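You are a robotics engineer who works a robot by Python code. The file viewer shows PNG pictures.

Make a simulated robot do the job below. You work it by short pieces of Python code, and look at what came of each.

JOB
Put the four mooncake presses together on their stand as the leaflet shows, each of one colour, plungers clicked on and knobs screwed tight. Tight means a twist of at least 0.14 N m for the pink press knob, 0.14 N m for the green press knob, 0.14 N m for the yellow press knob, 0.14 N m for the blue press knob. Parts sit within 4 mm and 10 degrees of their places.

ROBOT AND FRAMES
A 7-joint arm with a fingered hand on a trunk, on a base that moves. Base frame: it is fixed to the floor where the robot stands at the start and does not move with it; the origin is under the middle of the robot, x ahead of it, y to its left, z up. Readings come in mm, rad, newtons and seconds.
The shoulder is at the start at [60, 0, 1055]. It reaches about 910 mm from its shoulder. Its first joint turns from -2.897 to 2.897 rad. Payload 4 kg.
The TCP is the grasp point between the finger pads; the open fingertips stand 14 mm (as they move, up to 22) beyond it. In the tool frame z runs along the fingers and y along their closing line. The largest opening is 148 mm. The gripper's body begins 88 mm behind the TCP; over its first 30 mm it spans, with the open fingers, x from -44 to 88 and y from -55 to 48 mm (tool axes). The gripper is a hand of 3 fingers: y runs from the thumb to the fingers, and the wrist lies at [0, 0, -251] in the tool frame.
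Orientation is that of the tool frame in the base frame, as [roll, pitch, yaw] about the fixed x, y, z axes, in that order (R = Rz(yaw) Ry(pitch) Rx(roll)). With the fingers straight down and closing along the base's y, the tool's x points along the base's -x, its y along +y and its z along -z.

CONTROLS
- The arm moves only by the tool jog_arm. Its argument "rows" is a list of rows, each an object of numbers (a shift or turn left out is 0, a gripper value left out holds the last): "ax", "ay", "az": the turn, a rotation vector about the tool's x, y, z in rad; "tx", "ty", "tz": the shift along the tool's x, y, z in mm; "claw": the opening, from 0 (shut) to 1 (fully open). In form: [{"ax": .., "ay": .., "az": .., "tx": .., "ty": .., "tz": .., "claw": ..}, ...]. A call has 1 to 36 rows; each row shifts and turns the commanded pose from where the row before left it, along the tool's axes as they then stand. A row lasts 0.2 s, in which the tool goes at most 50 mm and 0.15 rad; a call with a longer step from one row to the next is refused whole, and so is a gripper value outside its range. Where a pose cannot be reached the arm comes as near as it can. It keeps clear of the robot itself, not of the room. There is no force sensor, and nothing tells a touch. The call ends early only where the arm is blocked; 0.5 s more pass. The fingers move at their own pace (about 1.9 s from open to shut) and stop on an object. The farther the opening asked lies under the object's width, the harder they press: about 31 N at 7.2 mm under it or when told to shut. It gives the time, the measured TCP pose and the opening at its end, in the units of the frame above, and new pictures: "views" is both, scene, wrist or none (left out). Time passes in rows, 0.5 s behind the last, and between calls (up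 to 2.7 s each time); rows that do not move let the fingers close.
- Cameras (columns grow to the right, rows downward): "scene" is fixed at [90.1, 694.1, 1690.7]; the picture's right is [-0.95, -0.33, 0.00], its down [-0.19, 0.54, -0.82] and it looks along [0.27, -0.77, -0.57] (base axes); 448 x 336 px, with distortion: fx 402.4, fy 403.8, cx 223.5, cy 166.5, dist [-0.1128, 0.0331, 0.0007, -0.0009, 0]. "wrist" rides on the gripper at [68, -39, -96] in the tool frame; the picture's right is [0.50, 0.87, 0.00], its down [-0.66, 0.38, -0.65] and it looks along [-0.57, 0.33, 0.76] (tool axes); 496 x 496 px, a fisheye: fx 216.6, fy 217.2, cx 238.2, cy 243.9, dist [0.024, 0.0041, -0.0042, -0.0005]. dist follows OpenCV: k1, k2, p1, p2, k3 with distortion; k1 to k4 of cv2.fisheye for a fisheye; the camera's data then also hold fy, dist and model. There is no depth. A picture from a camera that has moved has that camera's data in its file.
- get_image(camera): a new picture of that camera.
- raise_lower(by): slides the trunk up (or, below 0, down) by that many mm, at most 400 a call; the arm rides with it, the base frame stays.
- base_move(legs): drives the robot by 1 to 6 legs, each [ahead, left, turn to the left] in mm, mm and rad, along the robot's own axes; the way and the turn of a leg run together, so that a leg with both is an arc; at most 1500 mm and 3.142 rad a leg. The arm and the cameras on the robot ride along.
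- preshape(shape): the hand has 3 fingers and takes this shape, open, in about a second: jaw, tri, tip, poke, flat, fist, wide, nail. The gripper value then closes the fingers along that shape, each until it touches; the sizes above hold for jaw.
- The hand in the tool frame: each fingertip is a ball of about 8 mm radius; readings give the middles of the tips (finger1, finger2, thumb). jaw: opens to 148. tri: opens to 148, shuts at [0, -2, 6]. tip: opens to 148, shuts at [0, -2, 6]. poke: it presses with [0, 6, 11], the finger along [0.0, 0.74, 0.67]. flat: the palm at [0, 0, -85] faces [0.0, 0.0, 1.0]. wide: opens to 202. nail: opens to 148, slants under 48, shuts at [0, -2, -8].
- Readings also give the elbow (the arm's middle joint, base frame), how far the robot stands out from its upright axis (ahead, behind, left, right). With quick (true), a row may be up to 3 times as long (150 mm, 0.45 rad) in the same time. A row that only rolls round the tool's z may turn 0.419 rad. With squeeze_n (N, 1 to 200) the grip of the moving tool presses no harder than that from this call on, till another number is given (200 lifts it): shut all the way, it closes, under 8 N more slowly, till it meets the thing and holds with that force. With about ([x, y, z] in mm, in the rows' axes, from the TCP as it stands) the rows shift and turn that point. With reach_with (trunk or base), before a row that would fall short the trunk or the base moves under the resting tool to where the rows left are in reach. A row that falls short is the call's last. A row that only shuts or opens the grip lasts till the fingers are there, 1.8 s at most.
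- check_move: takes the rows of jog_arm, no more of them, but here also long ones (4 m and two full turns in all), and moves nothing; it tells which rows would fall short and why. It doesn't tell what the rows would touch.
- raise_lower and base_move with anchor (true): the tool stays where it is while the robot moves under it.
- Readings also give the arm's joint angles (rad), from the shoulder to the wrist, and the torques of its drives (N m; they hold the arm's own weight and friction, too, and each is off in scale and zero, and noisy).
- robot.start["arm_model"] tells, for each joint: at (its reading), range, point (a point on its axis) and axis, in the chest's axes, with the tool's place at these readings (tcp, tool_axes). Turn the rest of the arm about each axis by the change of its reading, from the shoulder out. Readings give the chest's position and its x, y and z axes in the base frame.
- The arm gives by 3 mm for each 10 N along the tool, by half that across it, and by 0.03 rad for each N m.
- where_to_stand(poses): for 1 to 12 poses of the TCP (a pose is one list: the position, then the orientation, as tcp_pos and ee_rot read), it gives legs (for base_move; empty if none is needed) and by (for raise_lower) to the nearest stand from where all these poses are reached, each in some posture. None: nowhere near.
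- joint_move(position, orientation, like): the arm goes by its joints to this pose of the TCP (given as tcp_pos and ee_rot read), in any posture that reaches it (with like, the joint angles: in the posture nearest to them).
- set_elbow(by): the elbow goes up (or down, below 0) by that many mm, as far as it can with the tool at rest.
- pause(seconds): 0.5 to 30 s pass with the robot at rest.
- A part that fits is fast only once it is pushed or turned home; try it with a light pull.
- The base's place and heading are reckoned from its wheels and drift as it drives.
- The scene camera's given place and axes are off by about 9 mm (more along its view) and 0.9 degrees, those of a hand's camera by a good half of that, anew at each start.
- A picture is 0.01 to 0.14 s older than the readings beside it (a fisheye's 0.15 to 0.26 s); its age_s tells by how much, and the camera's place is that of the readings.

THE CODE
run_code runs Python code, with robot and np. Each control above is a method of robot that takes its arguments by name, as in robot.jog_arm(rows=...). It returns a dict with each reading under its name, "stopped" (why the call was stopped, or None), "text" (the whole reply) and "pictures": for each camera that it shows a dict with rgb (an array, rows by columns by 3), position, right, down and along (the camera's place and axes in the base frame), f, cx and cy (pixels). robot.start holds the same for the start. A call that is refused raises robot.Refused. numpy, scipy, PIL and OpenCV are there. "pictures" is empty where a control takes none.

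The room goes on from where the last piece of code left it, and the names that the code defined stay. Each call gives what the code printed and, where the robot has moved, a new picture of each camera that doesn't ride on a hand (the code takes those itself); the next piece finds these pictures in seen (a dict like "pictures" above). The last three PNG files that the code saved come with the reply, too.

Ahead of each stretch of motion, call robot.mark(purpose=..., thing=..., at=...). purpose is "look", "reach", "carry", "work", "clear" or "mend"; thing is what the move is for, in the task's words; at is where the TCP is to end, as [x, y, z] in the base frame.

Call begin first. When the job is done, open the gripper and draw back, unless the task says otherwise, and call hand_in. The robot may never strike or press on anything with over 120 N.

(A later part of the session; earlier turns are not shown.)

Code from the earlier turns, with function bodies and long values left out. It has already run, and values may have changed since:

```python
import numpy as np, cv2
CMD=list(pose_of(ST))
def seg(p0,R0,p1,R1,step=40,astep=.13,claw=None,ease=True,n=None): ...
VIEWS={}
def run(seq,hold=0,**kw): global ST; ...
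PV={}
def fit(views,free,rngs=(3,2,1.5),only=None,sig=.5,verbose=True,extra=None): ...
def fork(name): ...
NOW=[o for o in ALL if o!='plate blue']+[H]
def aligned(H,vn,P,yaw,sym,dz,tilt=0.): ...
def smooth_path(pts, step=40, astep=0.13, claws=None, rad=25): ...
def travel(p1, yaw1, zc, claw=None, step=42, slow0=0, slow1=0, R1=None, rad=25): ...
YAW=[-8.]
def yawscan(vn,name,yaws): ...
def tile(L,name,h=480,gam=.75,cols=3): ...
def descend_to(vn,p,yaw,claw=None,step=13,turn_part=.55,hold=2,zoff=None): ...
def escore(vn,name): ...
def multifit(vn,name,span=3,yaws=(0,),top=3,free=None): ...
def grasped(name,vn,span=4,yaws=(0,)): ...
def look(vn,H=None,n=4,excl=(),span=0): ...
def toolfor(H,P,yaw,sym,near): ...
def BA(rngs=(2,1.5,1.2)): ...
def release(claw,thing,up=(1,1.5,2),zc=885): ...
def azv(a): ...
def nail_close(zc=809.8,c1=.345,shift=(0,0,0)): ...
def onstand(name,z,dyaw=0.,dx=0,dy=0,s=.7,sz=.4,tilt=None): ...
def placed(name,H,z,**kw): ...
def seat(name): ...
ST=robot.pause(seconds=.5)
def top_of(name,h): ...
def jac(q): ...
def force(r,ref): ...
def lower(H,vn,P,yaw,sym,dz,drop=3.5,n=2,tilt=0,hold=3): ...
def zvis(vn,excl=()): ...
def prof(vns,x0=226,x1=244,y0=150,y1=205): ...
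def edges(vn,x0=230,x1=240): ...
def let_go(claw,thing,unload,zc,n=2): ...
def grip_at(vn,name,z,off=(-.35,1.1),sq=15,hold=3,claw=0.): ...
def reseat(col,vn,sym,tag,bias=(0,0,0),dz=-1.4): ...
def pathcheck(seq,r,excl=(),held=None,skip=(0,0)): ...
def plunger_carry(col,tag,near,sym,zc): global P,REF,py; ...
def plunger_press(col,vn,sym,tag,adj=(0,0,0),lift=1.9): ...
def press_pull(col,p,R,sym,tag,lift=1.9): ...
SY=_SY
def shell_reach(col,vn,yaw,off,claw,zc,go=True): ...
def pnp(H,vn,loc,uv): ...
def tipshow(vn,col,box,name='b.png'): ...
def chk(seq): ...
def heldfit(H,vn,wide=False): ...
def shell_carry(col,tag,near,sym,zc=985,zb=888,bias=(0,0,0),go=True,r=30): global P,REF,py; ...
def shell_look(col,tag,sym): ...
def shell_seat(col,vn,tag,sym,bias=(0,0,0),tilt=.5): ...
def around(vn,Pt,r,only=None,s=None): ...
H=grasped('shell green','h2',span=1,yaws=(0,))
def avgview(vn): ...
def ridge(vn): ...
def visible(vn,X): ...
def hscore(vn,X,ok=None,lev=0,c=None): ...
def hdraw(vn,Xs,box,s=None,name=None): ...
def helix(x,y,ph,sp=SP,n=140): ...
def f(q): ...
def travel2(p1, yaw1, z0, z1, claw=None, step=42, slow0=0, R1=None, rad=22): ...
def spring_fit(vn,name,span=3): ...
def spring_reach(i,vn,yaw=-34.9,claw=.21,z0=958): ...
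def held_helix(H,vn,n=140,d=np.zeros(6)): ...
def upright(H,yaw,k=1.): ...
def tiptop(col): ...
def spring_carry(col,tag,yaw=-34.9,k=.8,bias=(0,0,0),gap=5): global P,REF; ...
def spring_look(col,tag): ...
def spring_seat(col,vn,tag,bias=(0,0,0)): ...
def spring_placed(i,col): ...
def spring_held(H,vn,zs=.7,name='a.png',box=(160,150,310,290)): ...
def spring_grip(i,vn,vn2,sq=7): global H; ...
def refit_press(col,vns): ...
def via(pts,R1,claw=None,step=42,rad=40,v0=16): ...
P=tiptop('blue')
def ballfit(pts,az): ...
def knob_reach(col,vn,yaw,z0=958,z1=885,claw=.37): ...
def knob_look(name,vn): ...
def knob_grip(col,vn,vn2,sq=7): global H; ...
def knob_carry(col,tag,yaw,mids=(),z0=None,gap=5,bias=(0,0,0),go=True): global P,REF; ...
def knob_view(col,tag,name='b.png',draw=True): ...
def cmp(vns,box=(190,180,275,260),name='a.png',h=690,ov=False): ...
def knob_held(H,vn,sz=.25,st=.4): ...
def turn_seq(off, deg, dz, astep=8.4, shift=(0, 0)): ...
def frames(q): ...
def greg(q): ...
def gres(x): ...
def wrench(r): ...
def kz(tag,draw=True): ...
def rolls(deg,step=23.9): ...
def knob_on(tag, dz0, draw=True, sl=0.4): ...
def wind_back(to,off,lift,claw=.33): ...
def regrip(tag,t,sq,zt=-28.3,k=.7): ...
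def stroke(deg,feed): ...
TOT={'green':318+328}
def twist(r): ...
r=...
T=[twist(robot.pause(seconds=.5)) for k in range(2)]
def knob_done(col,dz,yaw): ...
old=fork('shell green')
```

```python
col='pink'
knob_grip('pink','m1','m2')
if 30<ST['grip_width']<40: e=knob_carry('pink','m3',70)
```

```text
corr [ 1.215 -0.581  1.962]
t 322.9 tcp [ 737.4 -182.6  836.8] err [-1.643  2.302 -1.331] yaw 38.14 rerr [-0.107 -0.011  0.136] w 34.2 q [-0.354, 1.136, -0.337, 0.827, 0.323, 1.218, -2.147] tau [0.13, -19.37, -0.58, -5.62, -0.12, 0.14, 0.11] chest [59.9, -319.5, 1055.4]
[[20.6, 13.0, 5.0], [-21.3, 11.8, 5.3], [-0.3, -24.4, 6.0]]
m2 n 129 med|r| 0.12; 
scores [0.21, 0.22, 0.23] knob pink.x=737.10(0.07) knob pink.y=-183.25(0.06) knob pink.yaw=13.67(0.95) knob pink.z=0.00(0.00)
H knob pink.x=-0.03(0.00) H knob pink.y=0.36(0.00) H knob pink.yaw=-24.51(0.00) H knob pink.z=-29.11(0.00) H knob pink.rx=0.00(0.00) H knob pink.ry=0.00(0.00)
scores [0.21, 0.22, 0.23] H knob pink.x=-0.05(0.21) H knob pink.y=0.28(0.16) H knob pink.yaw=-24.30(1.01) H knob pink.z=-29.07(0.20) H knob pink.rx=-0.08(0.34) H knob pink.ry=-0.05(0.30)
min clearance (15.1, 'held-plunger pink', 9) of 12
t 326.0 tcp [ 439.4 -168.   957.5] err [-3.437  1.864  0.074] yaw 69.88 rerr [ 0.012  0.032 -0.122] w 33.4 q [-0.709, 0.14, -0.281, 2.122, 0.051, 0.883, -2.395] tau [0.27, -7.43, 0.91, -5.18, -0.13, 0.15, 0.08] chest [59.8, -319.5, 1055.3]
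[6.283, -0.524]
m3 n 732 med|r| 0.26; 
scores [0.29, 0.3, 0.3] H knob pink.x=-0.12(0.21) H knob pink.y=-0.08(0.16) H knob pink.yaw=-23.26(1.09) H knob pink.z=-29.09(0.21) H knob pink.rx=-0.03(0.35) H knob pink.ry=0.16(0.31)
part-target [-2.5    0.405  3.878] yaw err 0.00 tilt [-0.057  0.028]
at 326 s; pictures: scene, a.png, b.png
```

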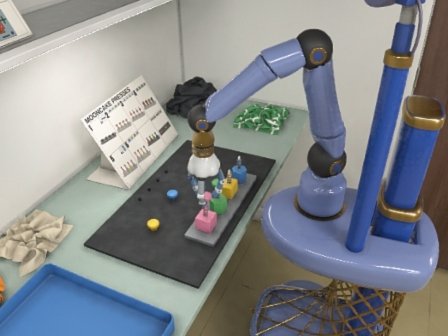

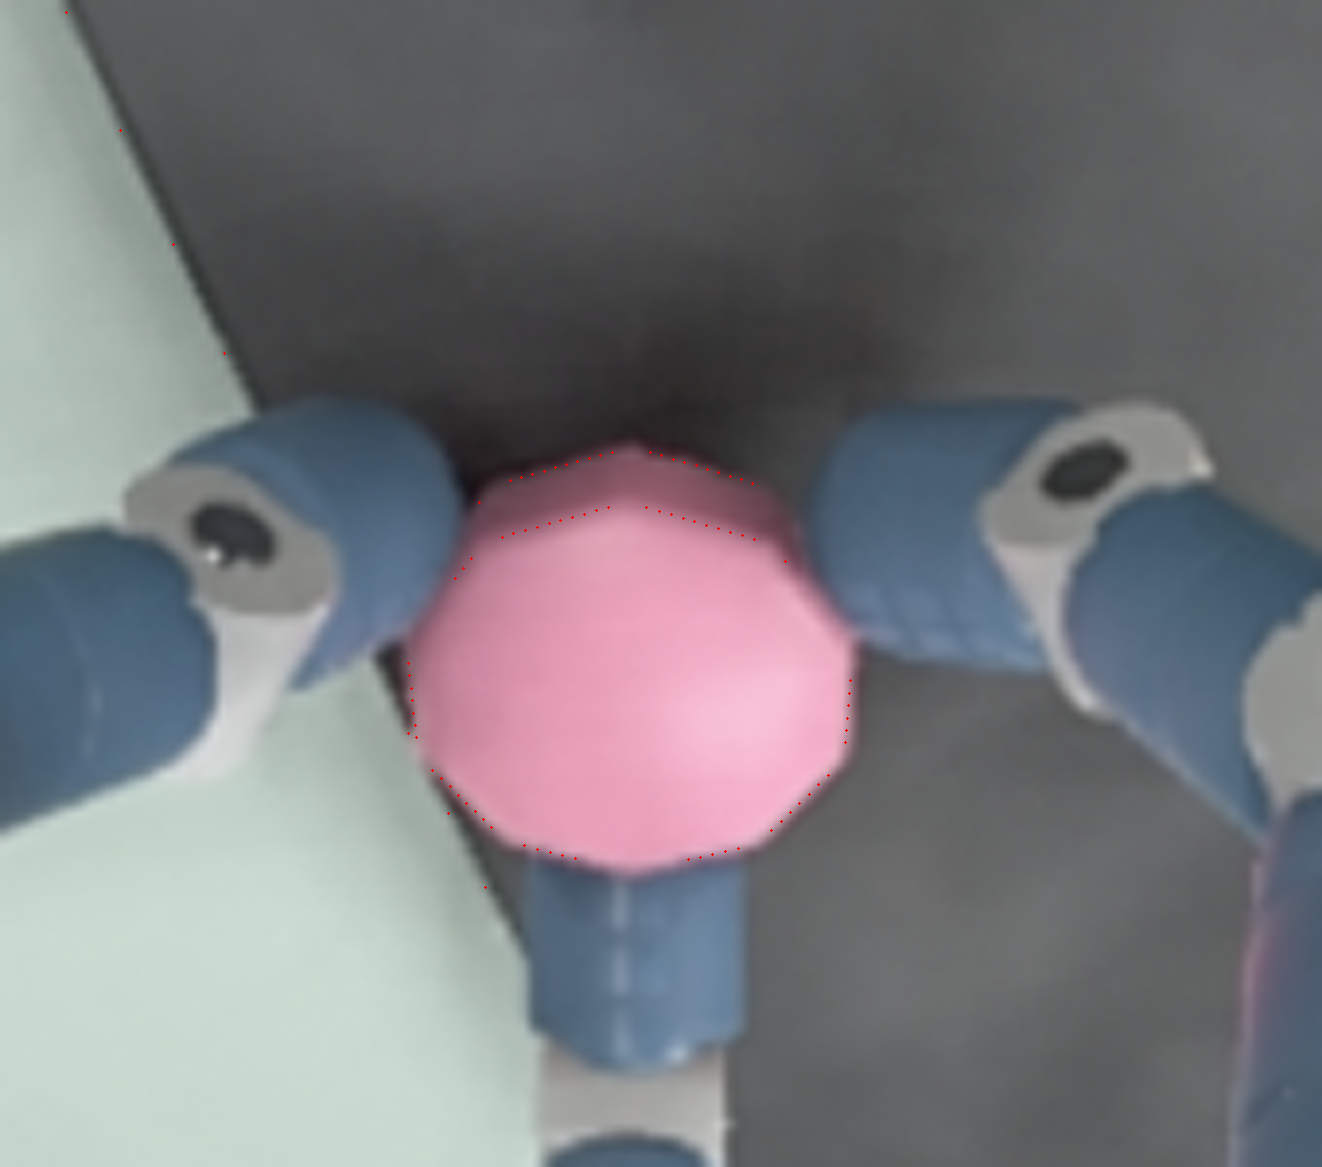

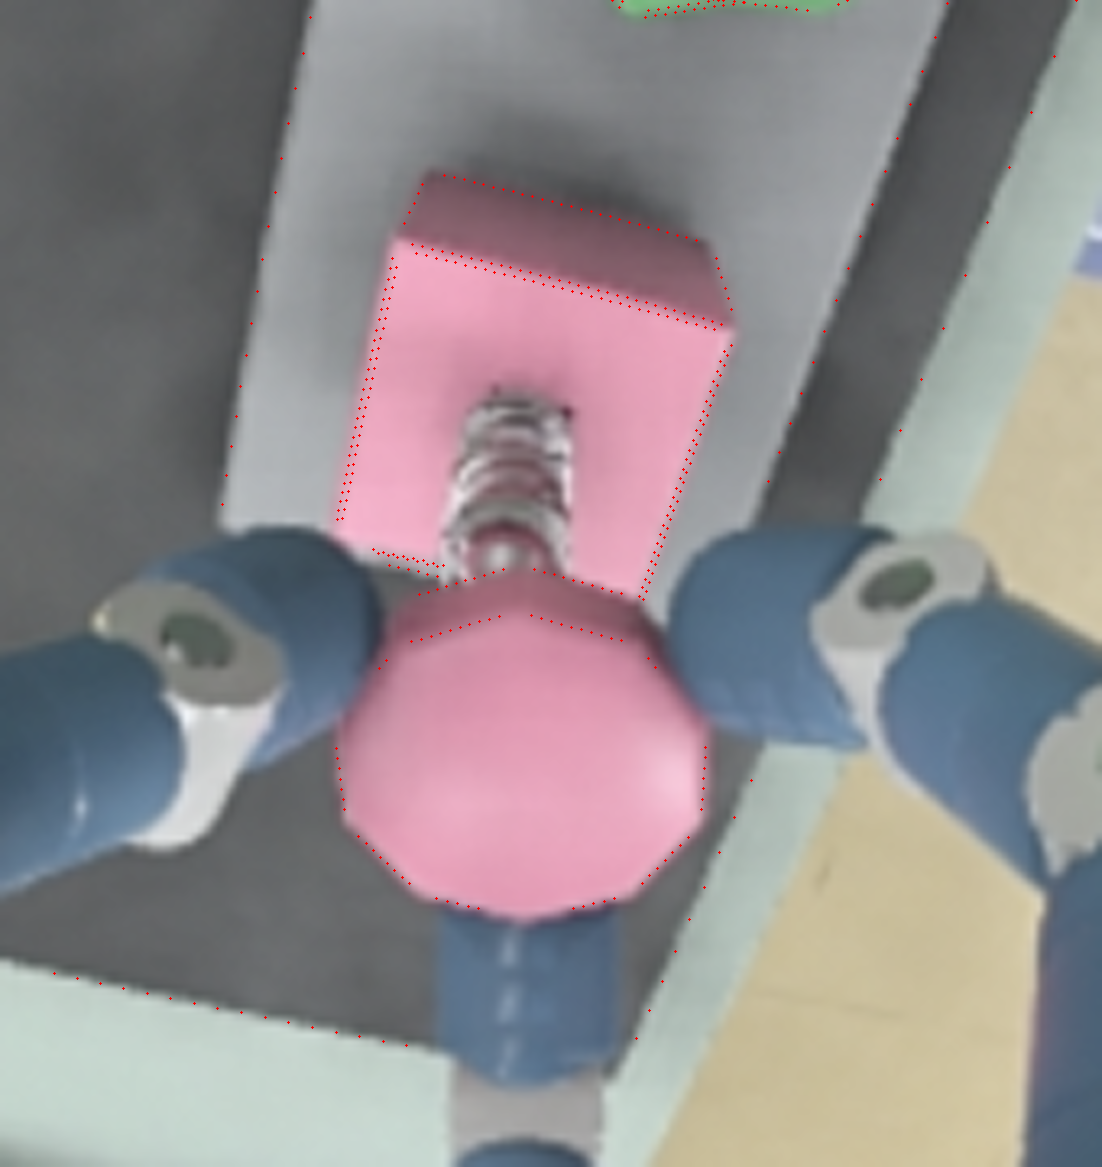

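```python
def knob_start(col,vn,tag):
    p,R=aligned(H,vn,P,0,1e-6,-2.5);mid=np.array([p[0],p[1],CMD[0][2]-1.])
    r=run([(mid,R,None)]+seg(mid,R,p,R,n=2,ease=False),hold=2);W=wrench(r);print('W',W.round(2));e=knob_view(col,tag+'a')
    if W[2]>3 or np.hypot(*e[0][:2])>1.8: print('NOT ON');return False
    p,R=aligned(H,tag+'a',P+[.4*e[0][0],.4*e[0][1],0],0,1e-6,-8.6)
    r=run(seg(CMD[0],CMD[1],p,R,n=2,ease=False),hold=2);print('W',wrench(r).round(2));knob_view(col,tag+'b');return True
knob_start('pink','m3','m4')
```

```text
part-target [-2.5    0.405  3.878] yaw err 0.00 tilt [-0.057  0.028]
t 327.1 tcp [ 443.5 -168.1  950.6] err [-1.837  2.17  -0.447] yaw 69.88 rerr [ 0.012  0.032 -0.122] w 33.4 q [-0.702, 0.159, -0.279, 2.121, 0.058, 0.867, -2.405] tau [-0.1, -8.51, 0.93, -4.68, -0.13, 0.07, 0.11] chest [59.7, -319.6, 1055.2]
W [-0.06 -0.02 -0.18  0.01]
m4a n 740 med|r| 0.29; 
scores [0.24, 0.24, 0.25] H knob pink.x=-0.15(0.21) H knob pink.y=-0.06(0.16) H knob pink.yaw=-23.90(1.03) H knob pink.z=-29.16(0.20) H knob pink.rx=-0.01(0.35) H knob pink.ry=0.21(0.30)
part-target [ 1.512  0.598 -2.331] yaw err -0.00 tilt [-0.149  0.119]
part-target [ 0.907  0.359 -2.331] yaw err -0.00 tilt [-0.149  0.119]
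t 328.0 tcp [ 441.7 -169.2  945.5] err [-2.73   1.428  0.722] yaw 69.76 rerr [ 0.017 -0.286 -0.237] w 33.4 q [-0.7, 0.166, -0.278, 2.131, 0.059, 0.848, -2.407] tau [-0.17, -7.06, 0.98, -3.29, -0.14, 0.18, 0.12] chest [59.6, -319.6, 1055.3]
W [0.34 0.16 3.99 0.02]
m4b n 714 med|r| 0.30; 
scores [0.29, 0.3, 0.3] H knob pink.x=0.15(0.21) H knob pink.y=0.07(0.16) H knob pink.yaw=-23.48(1.06) H knob pink.z=-29.13(0.20) H knob pink.rx=-0.10(0.36) H knob pink.ry=0.19(0.31)
part-target [ 0.49   0.671 -7.606] yaw err 0.00 tilt [-0.11  -0.152]
at 328 s; pictures: scene, b.png
```

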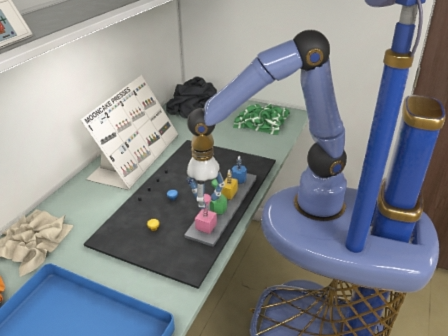

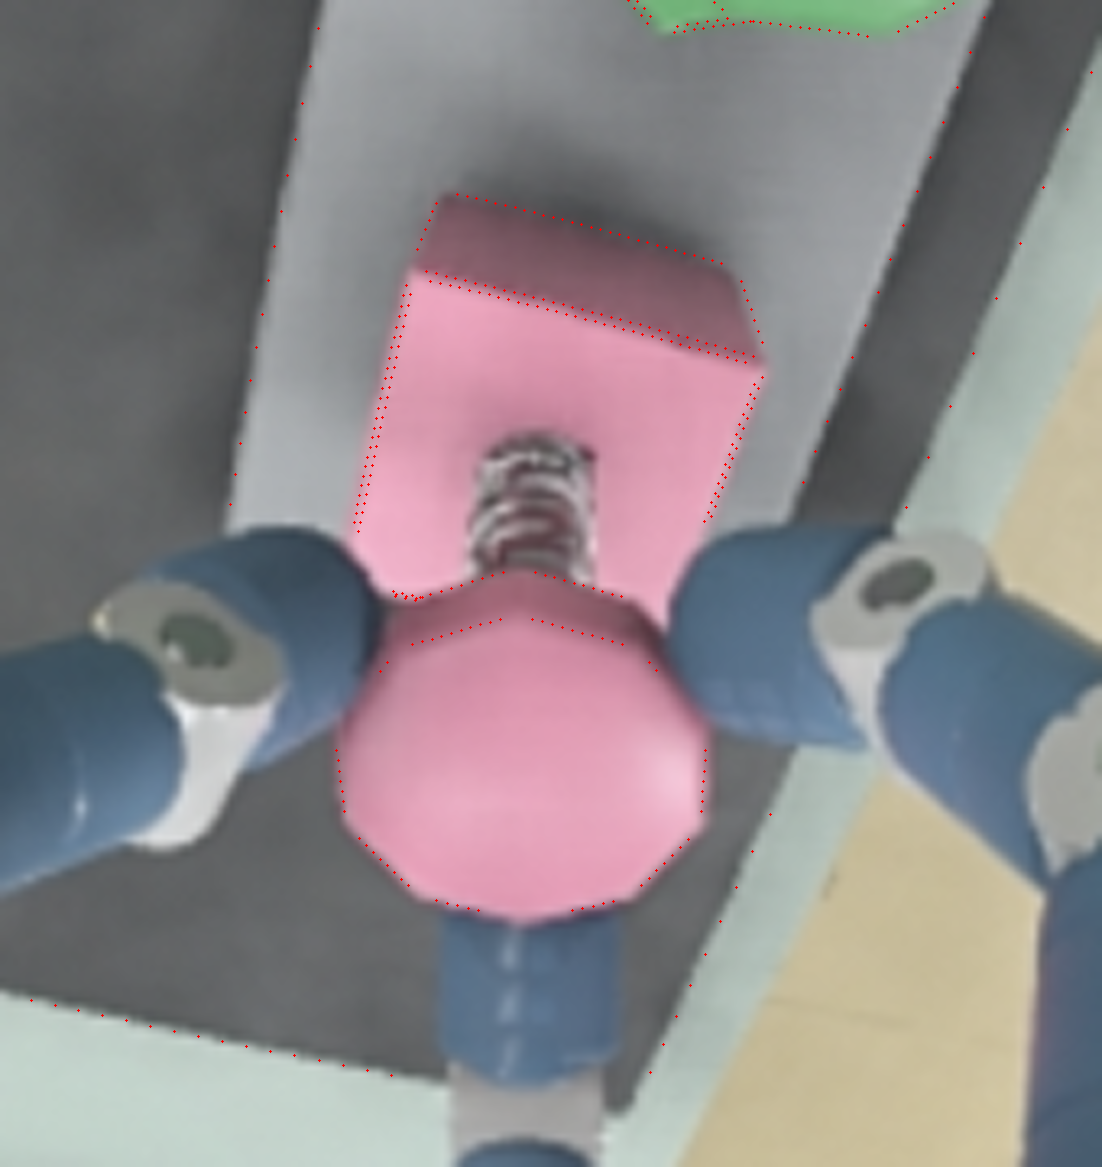

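```python
def first_stroke(end,e,slow=34):
    robot.mark(purpose='work',thing=col+' knob',at=list(CMD[0]-[0,0,4]))
    off=(PV[H+'.x'],PV[H+'.y']-.2);d=YAW[0]-end
    if np.hypot(*off)>1.: seq=turn_seq(off,-d,1.1,shift=-.5*e[:2])
    else:
        seq=turn_seq(off,-slow,.6,astep=8.5,shift=-.5*e[:2]);keep=list(CMD);CMD[0],CMD[1]=seq[-1][0],seq[-1][1];seq+=rolls(-(d-slow));CMD[0],CMD[1]=keep
    TOT[col]=d;r=run(seq);print('W',wrench(r).round(2));return r
r=first_stroke(-252,np.array([.49,.67,0]))
r=wind_back(80,(0,0),.3);e,t=knob_on('m5',-8.1)
```

```text
t 332.0 tcp [ 442.7 -168.   943.9] err [-1.46   2.848 -0.278] yaw 107.86 rerr [ 0.046 -0.141 -0.135] w 33.7 q [-1.538, 0.433, -1.297, 2.135, 0.524, 0.948, 2.77] tau [0.13, -5.36, -1.83, -3.33, -0.2, -0.21, 0.13] chest [59.5, -319.4, 1055.4]
W [-1.1   0.7   4.08  0.03]
t 336.7 tcp [ 442.3 -169.9  940.5] err [-1.86   0.948 -3.978] yaw 80.13 rerr [-0.23   0.017  0.134] w 48.3 q [-0.665, 0.171, -0.243, 2.133, 0.052, 0.845, -2.581] tau [-0.42, -8.0, 0.84, -4.77, -0.12, 0.13, 0.13] chest [59.7, -319.6, 1055.2]
m5 n 883 med|r| 0.32; 
KNOB score 0.39 in tool [  0.72   0.16 -26.56] vs tip [ 0.17  0.03 -8.35] world yaw 12.8 tool yaw 80.0 cmd-vis [ 1.38 -0.39  2.91] W [ 0.07 -0.1   0.49  0.02]
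at 337 s; pictures: scene, b.png
```

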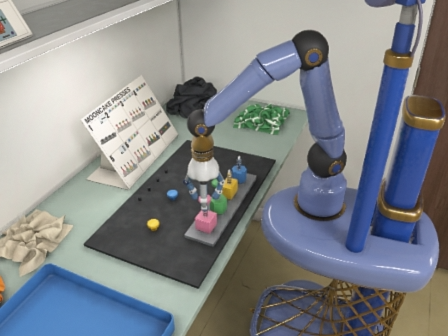

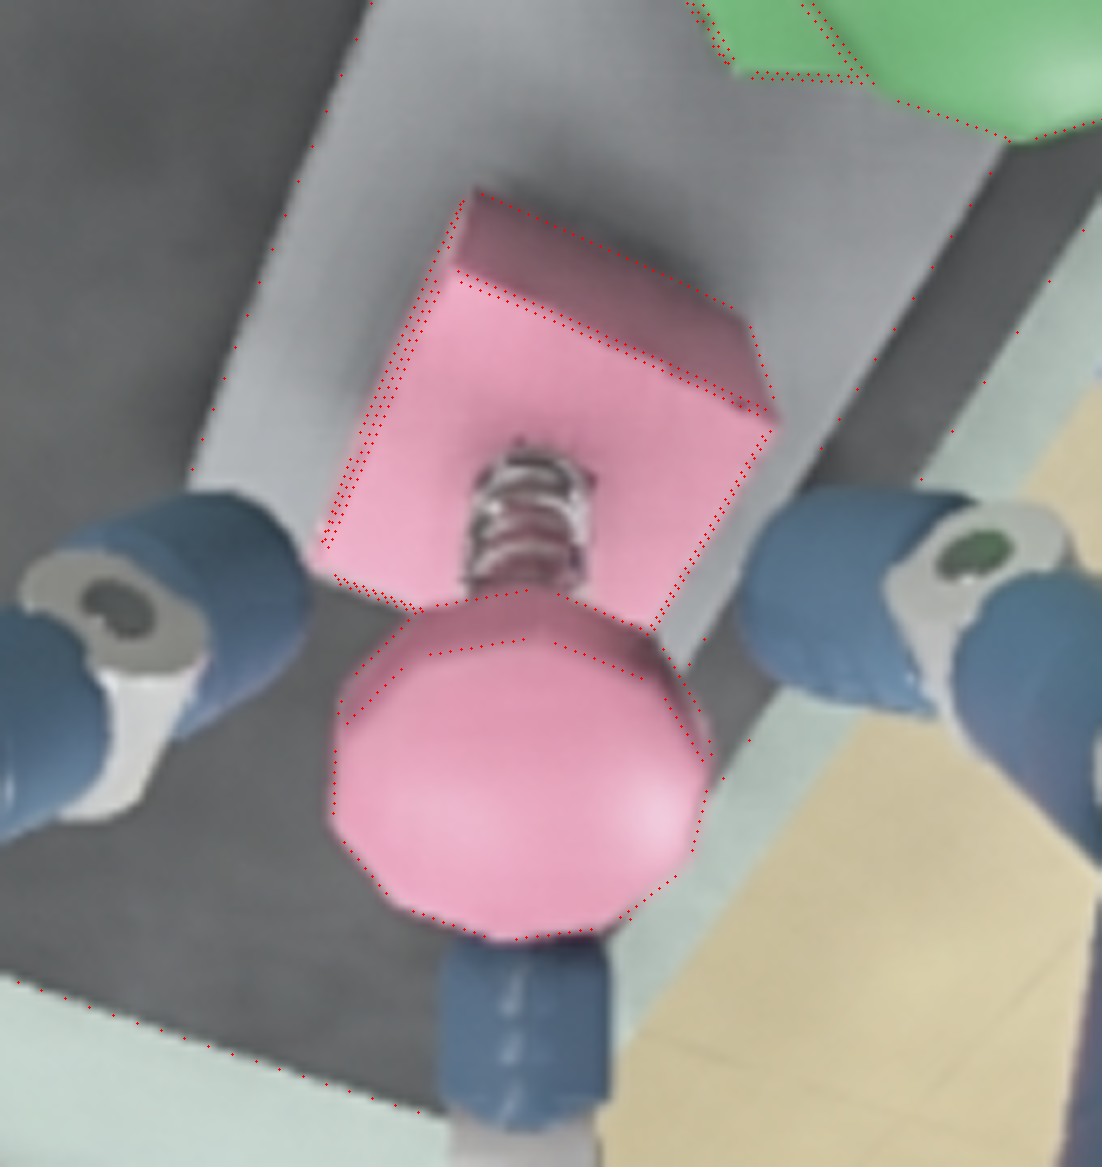

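```python
def next_stroke(tag,t,end,sq=3.5,feed=.9):
    seq=regrip(tag,t,sq);r=run(seq,squeeze_n=sq);d=YAW[0]-end
    r=run(stroke(-d,feed));TOT[col]+=d;W=wrench(r);print('W',W.round(2),TOT,r['fingertips']);return W
W=next_stroke('m5',t,-250)
if W[3]<.09:
    r=wind_back(88,(0,0),0.);e,t=knob_on('m6',-9.4)
    if -10.1<e[2]<-8.8: W=next_stroke('m6',t,-250)
```

```text
corr [0.161 0.558 1.739]
t 338.2 tcp [ 442.4 -169.   944. ] err [-1.921  1.29  -2.217] yaw 79.96 rerr [-0.175 -0.004 -0.038] w 34.0 q [-0.667, 0.168, -0.243, 2.131, 0.051, 0.85, -2.576] tau [-0.1, -8.15, 0.97, -4.9, -0.1, 0.05, 0.11] chest [59.8, -319.5, 1055.2]
t 341.9 tcp [ 442.6 -168.1  943.8] err [-1.721  2.19  -1.517] yaw 109.87 rerr [ 0.158 -0.101 -0.13 ] w 32.7 q [-1.517, 0.414, -1.262, 2.133, 0.496, 0.937, 2.763] tau [0.27, -6.64, -1.12, -4.59, -0.1, 0.12, 0.1] chest [59.8, -319.6, 1055.6]
W [ 0.11 -0.1  -0.33 -0.  ] {'green': 1101, 'pink': 652} [[20.9, 12.6, 6.2], [-21.6, 11.0, 6.0], [0.5, -25.2, 6.8]]
t 346.6 tcp [ 442.1 -168.1  942.6] err [-2.221  2.19  -2.717] yaw 88.27 rerr [-0.116 -0.03   0.269] w 46.3 q [-0.639, 0.168, -0.213, 2.135, 0.044, 0.841, -2.712] tau [-0.25, -8.53, 0.85, -4.54, -0.09, 0.04, 0.14] chest [59.7, -319.5, 1055.0]
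m6 n 882 med|r| 0.39; 
KNOB score 0.40 in tool [ -0.1    0.57 -28.59] vs tip [ 0.18  0.15 -9.41] world yaw 8.5 tool yaw 88.0 cmd-vis [ 1.08 -0.74  2.77] W [-0.11 -0.13  0.23  0.04]
corr [-0.  0.  0.]
t 347.7 tcp [ 442.1 -168.2  942.6] err [-2.221  2.09  -2.717] yaw 87.98 rerr [-0.177 -0.142 -0.017] w 30.4 q [-0.641, 0.166, -0.213, 2.135, 0.044, 0.841, -2.707] tau [0.08, -7.8, 1.07, -4.43, -0.13, 0.05, 0.11] chest [59.8, -319.5, 1055.0]
t 351.4 tcp [ 442.4 -168.5  942.4] err [-1.921  1.79  -2.017] yaw 109.87 rerr [-0.165 -0.218 -0.13 ] w 32.1 q [-1.522, 0.421, -1.272, 2.133, 0.501, 0.941, 2.758] tau [0.43, -6.38, -1.51, -4.93, -0.17, 0.1, 0.09] chest [59.0, -319.4, 1054.6]
W [-0.05  0.29 -1.29 -0.01] {'green': 1101, 'pink': 990} [[21.8, 12.9, 5.9], [-21.9, 12.3, 5.9], [0.5, -24.0, 6.3]]
at 351 s; pictures: scene, b.png
```

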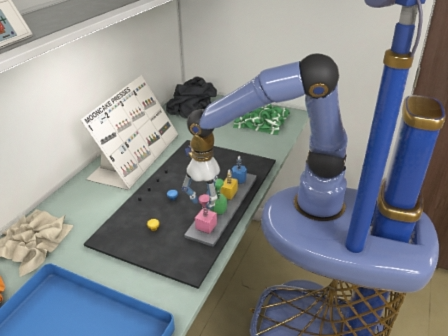

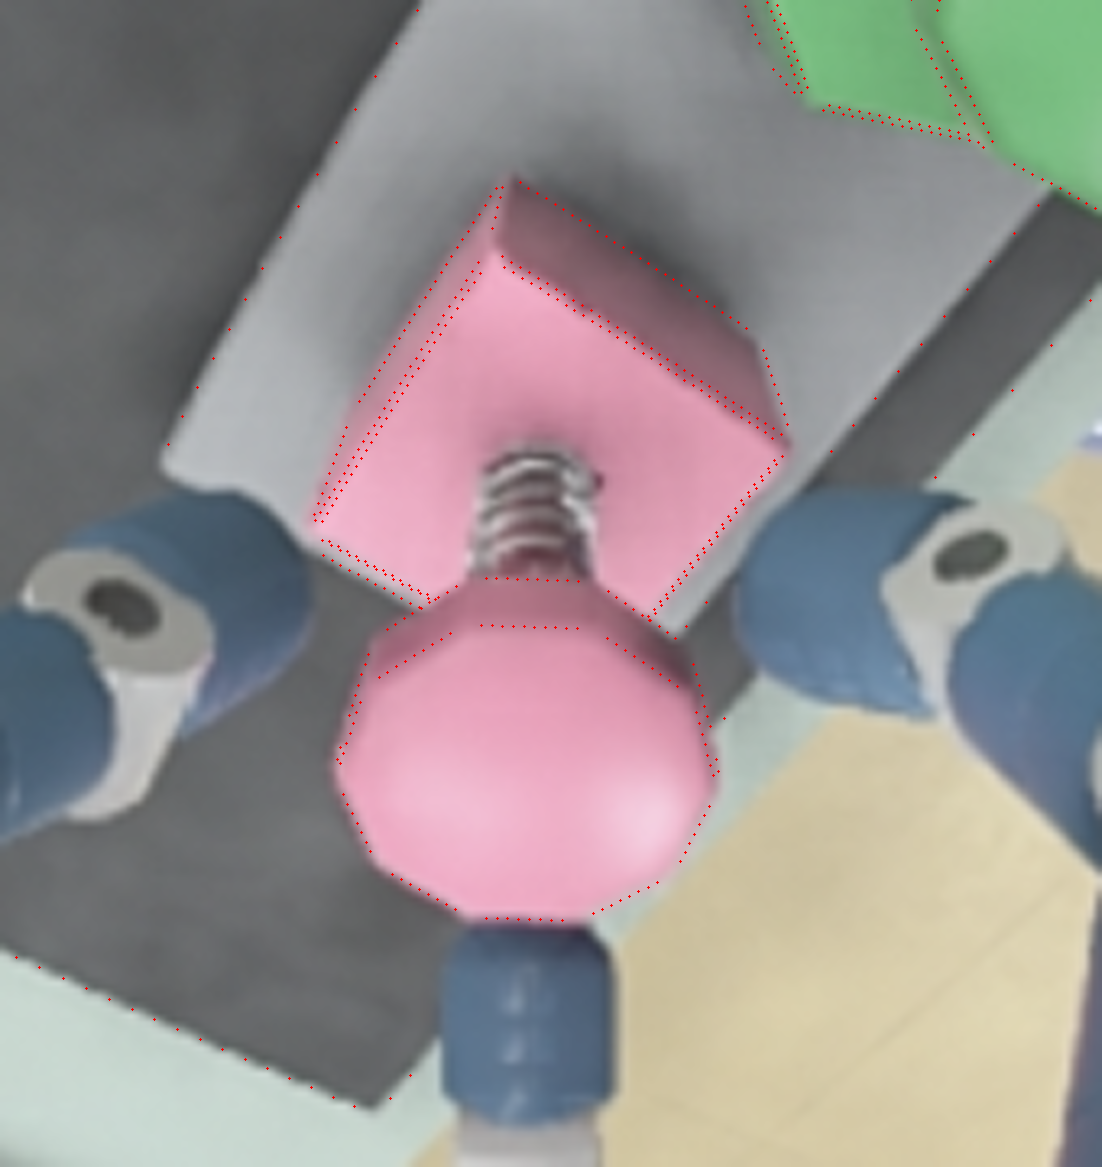

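```python
def tighten(tag,t,first,goal=.215,sq=12,maxdeg=200):
    r=run(regrip(tag,t,sq),squeeze_n=sq);r=run(stroke(-first,0));TOT[col]+=first;done=first;print('twist %.2f'%twist(r),TOT[col])
    while done<maxdeg:
        tw=twist(r)
        if tw>goal:
            tw=(tw+twist(robot.pause(seconds=.5)))/2
            if tw>goal-.01: break
        d=14 if tw<.055 else 8 if tw<.15 else 4.5
        r=run(rolls(-d));TOT[col]+=d;done+=d;print('twist %.2f'%twist(r),TOT[col])
    print('final twist %.3f'%tw);return knob_on(tag+'t',-10.9)
r=wind_back(30,(0,0),0.);e,t=knob_on('m7',-10.4)
if -11.2<e[2]<-9.8: e,t=tighten('m7',t,1062-TOT[col])
```

```text
t 355.8 tcp [ 443.5 -168.2  943.6] err [-0.821  2.09  -0.817] yaw 30.11 rerr [ 0.087 -0.082  0.114] w 49.3 q [-0.794, 0.178, -0.382, 2.131, 0.089, 0.845, -1.742] tau [-0.5, -8.11, 0.6, -4.62, -0.17, 0.09, 0.13] chest [59.6, -319.4, 1055.6]
m7 n 861 med|r| 0.32; 
KNOB score 0.38 in tool [ -1.17  -0.18 -29.47] vs tip [  0.12  -0.15 -10.31] world yaw 32.0 tool yaw 30.0 cmd-vis [ 0.72 -0.94  1.9 ] W [-0.11 -0.02  0.24  0.02]
corr [-0.494 -0.638 -1.165]
t 357.3 tcp [ 442.6 -169.3  940.8] err [-1.227  1.628 -2.452] yaw 29.94 rerr [ 0.058 -0.033 -0.058] w 35.0 q [-0.792, 0.178, -0.382, 2.136, 0.089, 0.84, -1.74] tau [0.05, -8.05, 0.99, -4.72, -0.11, 0.11, 0.09] chest [59.7, -319.4, 1055.5]
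t 358.7 tcp [ 442.3 -169.6  940.4] err [-1.527  1.328 -2.852] yaw -42.09 rerr [-0.14  -0.105 -0.089] w 35.1 q [-0.901, 0.188, -0.501, 2.138, 0.115, 0.841, -0.51] tau [-0.25, -7.95, 0.64, -4.39, -0.09, 0.16, 0.13] chest [59.6, -319.5, 1055.6]
twist 0.02 1062
t 359.3 tcp [ 442.2 -169.8  940.4] err [-1.627  1.128 -2.852] yaw -55.95 rerr [-0.146  0.012  0.045] w 35.1 q [-0.988, 0.197, -0.597, 2.136, 0.145, 0.848, -0.295] tau [0.5, -7.26, 0.73, -4.37, -0.07, 0.03, 0.1] chest [58.9, -320.3, 1054.1]
twist -0.01 1076
t 359.9 tcp [ 442.1 -169.7  940.6] err [-1.727  1.228 -2.652] yaw -69.94 rerr [-0.124  0.174  0.065] w 34.3 q [-1.011, 0.201, -0.623, 2.135, 0.154, 0.852, -0.061] tau [-0.11, -8.02, 0.24, -4.76, -0.1, 0.13, 0.11] chest [58.9, -320.2, 1054.1]
twist 0.00 1090
t 360.6 tcp [ 442.4 -170.2  942.3] err [-1.427  0.728 -0.952] yaw -83.97 rerr [-0.187  0.13   0.028] w 34.3 q [-1.035, 0.206, -0.651, 2.135, 0.164, 0.853, 0.173] tau [-0.09, -7.67, 0.64, -4.38, -0.14, -0.01, 0.09] chest [58.9, -320.3, 1054.1]
twist -0.02 1104
t 361.3 tcp [ 442.2 -170.   942.4] err [-1.627  0.928 -0.852] yaw -98.01 rerr [ 0.02  -0.269 -0.01 ] w 34.0 q [-1.063, 0.202, -0.682, 2.142, 0.171, 0.845, 0.414] tau [0.4, -6.94, 0.6, -4.54, -0.09, -0.09, 0.1] chest [58.8, -320.4, 1054.1]
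twist -0.01 1118
t 361.9 tcp [ 442.4 -169.9  942.3] err [-1.427  1.028 -0.952] yaw -111.93 rerr [-0.077 -0.191  0.067] w 34.4 q [-1.091, 0.209, -0.712, 2.14, 0.18, 0.846, 0.651] tau [-0.17, -7.6, 0.21, -4.66, -0.09, 0.01, 0.14] chest [59.0, -320.2, 1054.1]
twist 0.03 1132
t 362.6 tcp [ 441.9 -168.5  941.7] err [-1.927  2.428 -1.552] yaw -125.97 rerr [-0.054 -0.074  0.03 ] w 34.7 q [-1.162, 0.223, -0.796, 2.138, 0.209, 0.857, 0.867] tau [0.49, -7.07, -0.14, -5.3, -0.13, 0.15, 0.11] chest [59.0, -320.3, 1054.2]
twist 0.00 1146
t 363.3 tcp [ 441.9 -168.2  941.8] err [-1.927  2.728 -1.452] yaw -139.95 rerr [-0.085  0.153  0.05 ] w 34.2 q [-1.19, 0.232, -0.831, 2.136, 0.225, 0.86, 1.094] tau [-0.28, -6.86, -0.16, -5.15, -0.07, 0.1, 0.15] chest [59.0, -320.2, 1054.2]
twist 0.04 1160
t 363.9 tcp [ 442.1 -168.7  941.4] err [-1.727  2.228 -1.852] yaw -154.05 rerr [ 0.134  0.065 -0.045] w 33.7 q [-1.22, 0.243, -0.867, 2.136, 0.246, 0.862, 1.321] tau [-0.17, -7.41, -0.24, -4.49, -0.18, 0.05, 0.13] chest [58.9, -320.2, 1054.2]
twist 0.02 1174
t 364.8 tcp [ 442.2 -169.1  941.6] err [-1.627  1.828 -1.652] yaw -167.80 rerr [-0.313 -0.067  0.204] w 33.7 q [-1.26, 0.253, -0.909, 2.135, 0.257, 0.866, 1.552] tau [0.25, -6.86, -0.78, -5.07, -0.28, 0.1, 0.12] chest [59.0, -320.1, 1054.2]
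twist 0.01 1188
t 365.5 tcp [ 442.1 -168.4  941.2] err [-1.727  2.528 -2.052] yaw 178.00 rerr [-0.259  0.124 -0.005] w 33.8 q [-1.293, 0.269, -0.951, 2.135, 0.283, 0.871, 1.773] tau [0.01, -6.43, -0.4, -4.52, -0.22, 0.03, 0.09] chest [58.9, -320.3, 1054.2]
twist -0.02 1202
final twist 0.010
m7t n 518 med|r| 0.21; 
KNOB score 0.34 in tool [ -0.05   0.48 -28.93] vs tip [  0.22  -0.38 -11.24] world yaw 3.0 tool yaw -182.0 cmd-vis [ 1.07 -1.33  2.21] W [-0.38  0.45  0.68 -0.01]
at 365 s; pictures: scene, b.png
```

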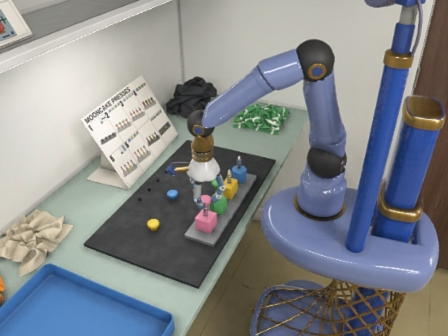

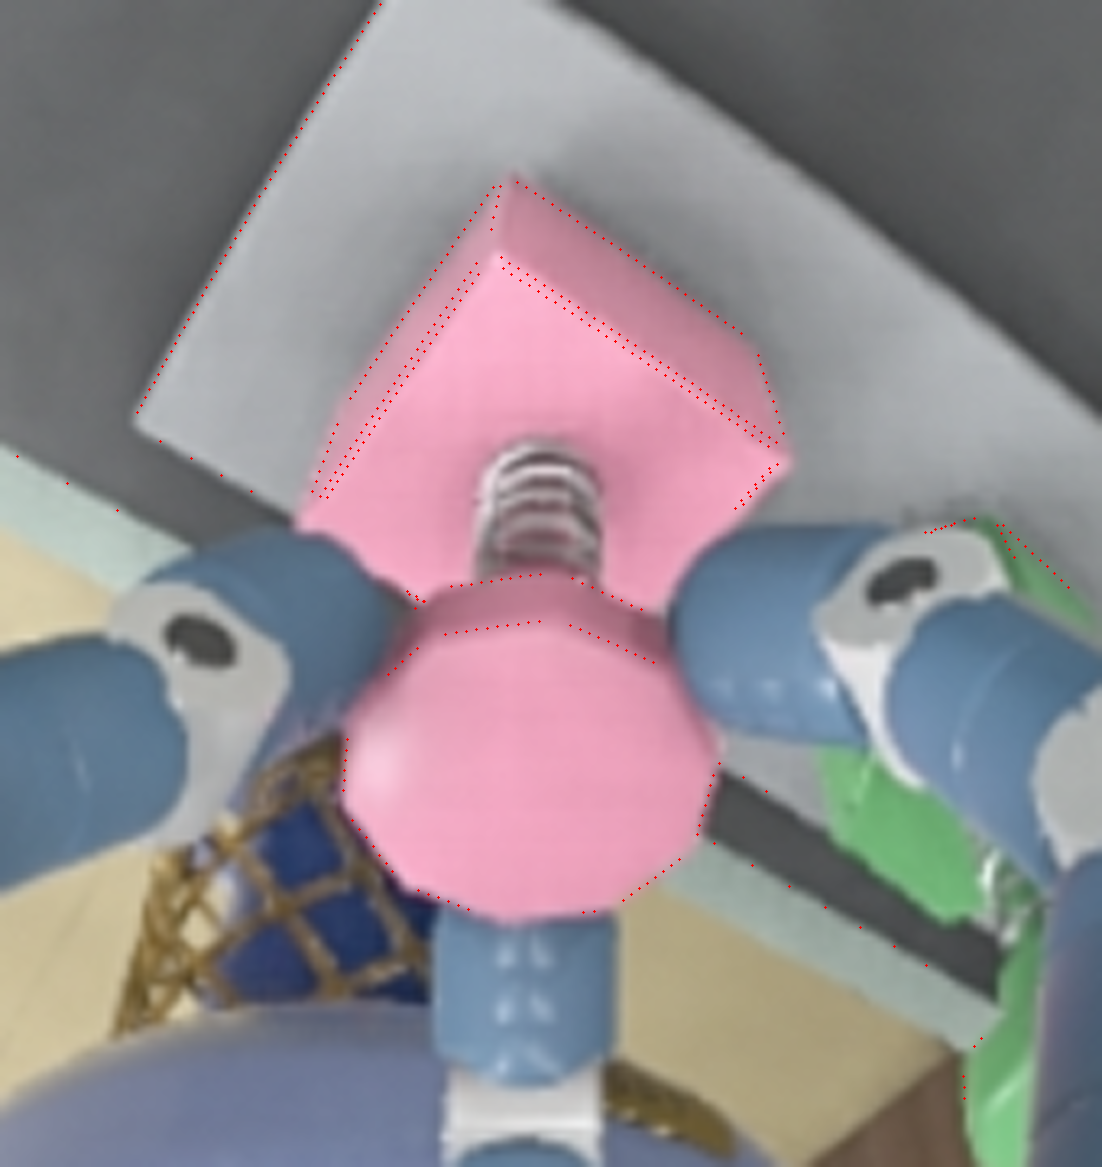

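```python
def home(r,goal=.215,end=-256,big=20):
    while True:
        tw=twist(r)
        if tw>goal:
            tw=(tw+twist(robot.pause(seconds=.5)))/2
            if tw>goal-.01: print('final twist %.3f'%tw);return True
        d=big if tw<.055 else 8 if tw<.15 else 4.5
        if YAW[0]-d<end: print('range used up');return False
        r=run(rolls(-d));TOT[col]+=d;print('twist %.2f'%twist(r),TOT[col])
ok=home(ST,end=-263);e,t=knob_on('m8',-11.2)
```

```text
t 366.2 tcp [ 442.3 -169.2  941.1] err [-1.527  1.728 -2.152] yaw 158.17 rerr [-0.052  0.268  0.171] w 34.1 q [-1.37, 0.305, -1.056, 2.135, 0.344, 0.887, 2.059] tau [0.44, -6.56, -0.56, -4.21, -0.35, -0.01, 0.08] chest [58.9, -320.3, 1054.1]
twist -0.03 1222
t 367.0 tcp [ 442.3 -168.4  941.1] err [-1.527  2.528 -2.152] yaw 137.83 rerr [ 0.009  0.146 -0.17 ] w 33.5 q [-1.429, 0.34, -1.133, 2.133, 0.394, 0.901, 2.368] tau [0.4, -6.62, -0.88, -4.36, -0.19, 0.14, 0.09] chest [58.9, -320.2, 1054.1]
twist -0.02 1242
t 367.7 tcp [ 442.4 -168.3  941.1] err [-1.427  2.628 -2.152] yaw 117.89 rerr [ 0.058  0.134 -0.109] w 33.8 q [-1.484, 0.386, -1.213, 2.135, 0.459, 0.922, 2.656] tau [0.03, -5.98, -1.35, -4.26, -0.06, 0.14, 0.13] chest [59.0, -320.3, 1054.1]
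twist 0.02 1262
t 368.5 tcp [ 442.5 -170.1  941. ] err [-1.327  0.828 -2.252] yaw 97.95 rerr [-0.296  0.051 -0.048] w 33.8 q [-1.571, 0.517, -1.372, 2.133, 0.613, 0.991, 2.861] tau [0.18, -6.8, -2.28, -4.05, -0.3, 0.02, 0.11] chest [58.9, -320.2, 1053.7]
twist 0.00 1282
range used up
m8 n 828 med|r| 0.36; 
KNOB score 0.39 in tool [ -0.35   0.74 -28.78] vs tip [  0.03  -0.33 -10.68] world yaw 27.8 tool yaw -262.0 cmd-vis [ 0.57 -1.4   1.8 ] W [-0.06  0.76 -0.04  0.  ]
at 368 s; pictures: scene, b.png
```

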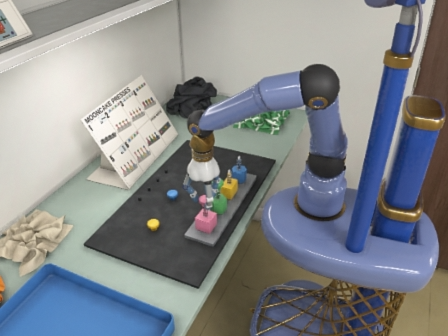

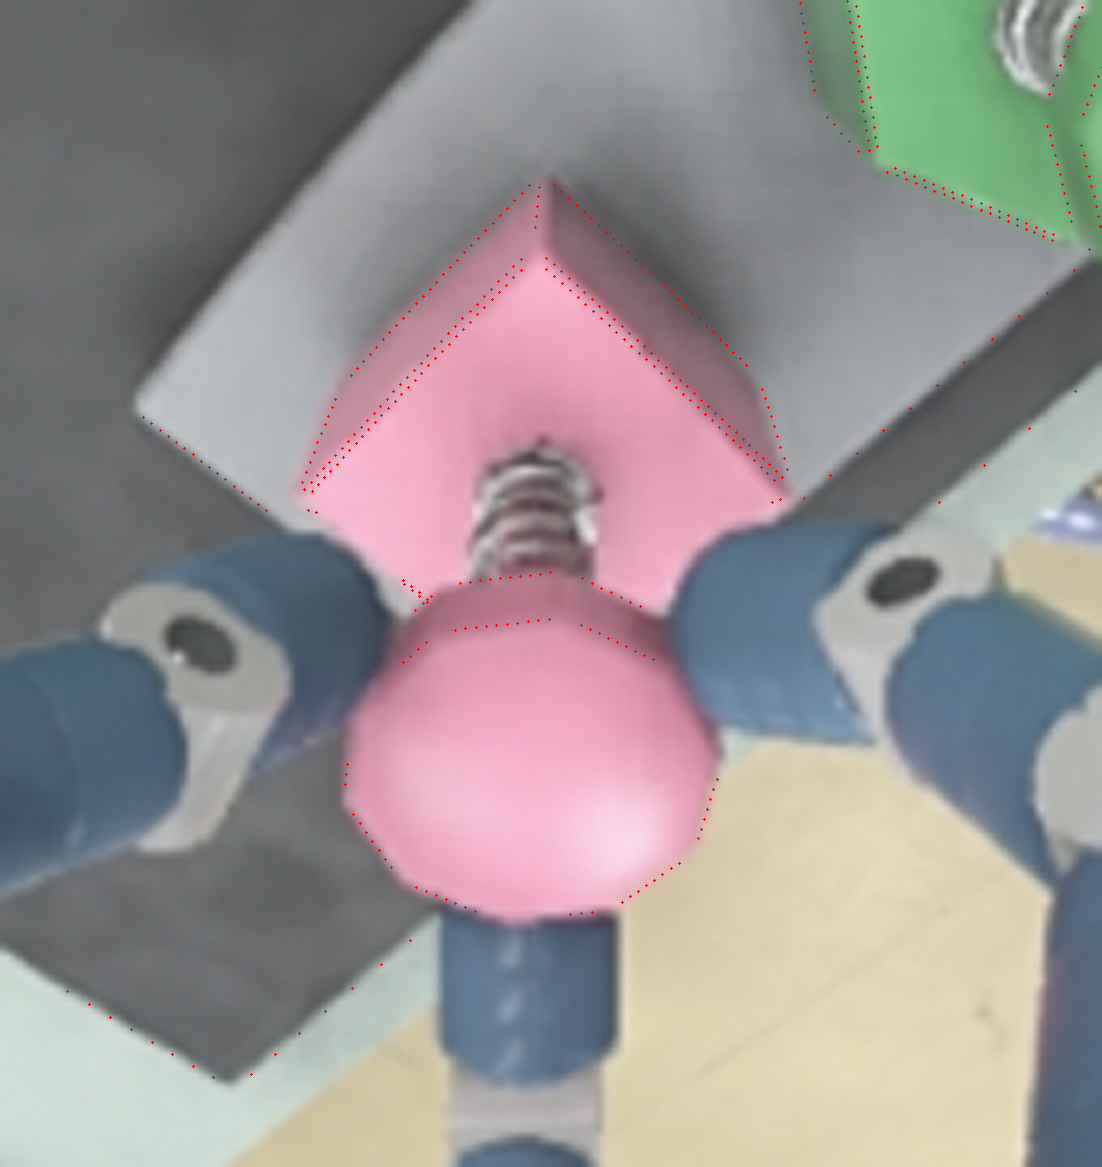

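```python
r=wind_back(60,(0,0),0.);e,t=knob_on('m9',-11.)
r=run(regrip('m9',t,12),squeeze_n=12);ok=home(r,end=-200,big=23.9);e,t=knob_on('m10',-11.2)
```

```text
t 373.1 tcp [ 442.8 -170.2  941.3] err [-1.027  0.728 -1.952] yaw 60.20 rerr [-0.231 -0.171  0.195] w 48.8 q [-0.724, 0.176, -0.309, 2.135, 0.066, 0.84, -2.248] tau [0.07, -7.96, 0.9, -4.4, -0.08, 0.09, 0.12] chest [59.4, -320.5, 1056.9]
m9 n 698 med|r| 0.26; 
KNOB score 0.36 in tool [  0.03   1.05 -29.69] vs tip [  0.25  -0.18 -11.34] world yaw 29.7 tool yaw 60.0 cmd-vis [ 0.19 -0.5   1.54] W [-0.06 -0.09  1.12  0.03]
corr [-0.442  0.355 -1.387]
t 374.4 tcp [ 442.8 -168.7  940.4] err [-0.585  1.873 -1.464] yaw 60.02 rerr [-0.202 -0.121  0.023] w 33.6 q [-0.728, 0.178, -0.307, 2.136, 0.068, 0.836, -2.244] tau [0.14, -7.94, 0.88, -4.68, -0.15, 0.08, 0.12] chest [59.4, -320.4, 1056.9]
t 375.1 tcp [ 441.6 -170.3  938.9] err [-1.785  0.273 -2.964] yaw 35.90 rerr [-0.293 -0.142 -0.199] w 34.0 q [-0.834, 0.183, -0.424, 2.138, 0.094, 0.84, -1.848] tau [0.24, -7.28, 0.59, -4.52, -0.18, 0.3, 0.13] chest [59.7, -319.2, 1054.5]
twist 0.02 1305.9
t 375.7 tcp [ 441.9 -170.3  938.8] err [-1.485  0.273 -3.064] yaw 12.30 rerr [-0.281  0.056  0.096] w 34.1 q [-0.867, 0.188, -0.463, 2.135, 0.106, 0.843, -1.447] tau [0.57, -7.27, 0.94, -4.47, 0.04, 0.36, 0.16] chest [59.7, -319.2, 1054.5]
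twist 0.05 1329.8000000000002
t 376.4 tcp [ 441.9 -170.5  938.5] err [-1.485  0.073 -3.364] yaw -11.44 rerr [-0.327 -0.284  0.263] w 34.7 q [-0.904, 0.188, -0.503, 2.14, 0.113, 0.836, -1.042] tau [0.3, -7.58, 1.11, -4.48, 0.17, 0.35, 0.25] chest [59.7, -319.2, 1054.5]
twist 0.14 1353.7000000000003
t 377.1 tcp [ 441.4 -170.4  938.6] err [-1.985  0.173 -3.264] yaw -19.29 rerr [-0.433 -0.09   0.414] w 34.8 q [-0.918, 0.19, -0.517, 2.14, 0.117, 0.838, -0.904] tau [-0.19, -7.52, 1.0, -3.81, 0.24, 0.54, 0.26] chest [59.7, -319.2, 1054.5]
twist 0.15 1361.7000000000003
t 377.8 tcp [ 441.3 -170.6  938.7] err [-2.085 -0.027 -3.164] yaw -23.70 rerr [-0.206 -0.097  0.503] w 34.8 q [-0.922, 0.192, -0.524, 2.14, 0.122, 0.841, -0.836] tau [-0.33, -7.99, 0.61, -3.54, 0.25, 0.58, 0.34] chest [59.7, -319.1, 1054.5]
twist 0.23 1366.2000000000003
final twist 0.225
m10 n 975 med|r| 0.26; 
KNOB score 0.29 in tool [ -0.45   0.46 -28.07] vs tip [ -0.57   0.01 -12.13] world yaw 22.3 tool yaw -24.2 cmd-vis [ 1.24 -0.23  2.56] W [ 2.05 -0.35 -0.03  0.24]
at 378 s; pictures: scene, b.png
```

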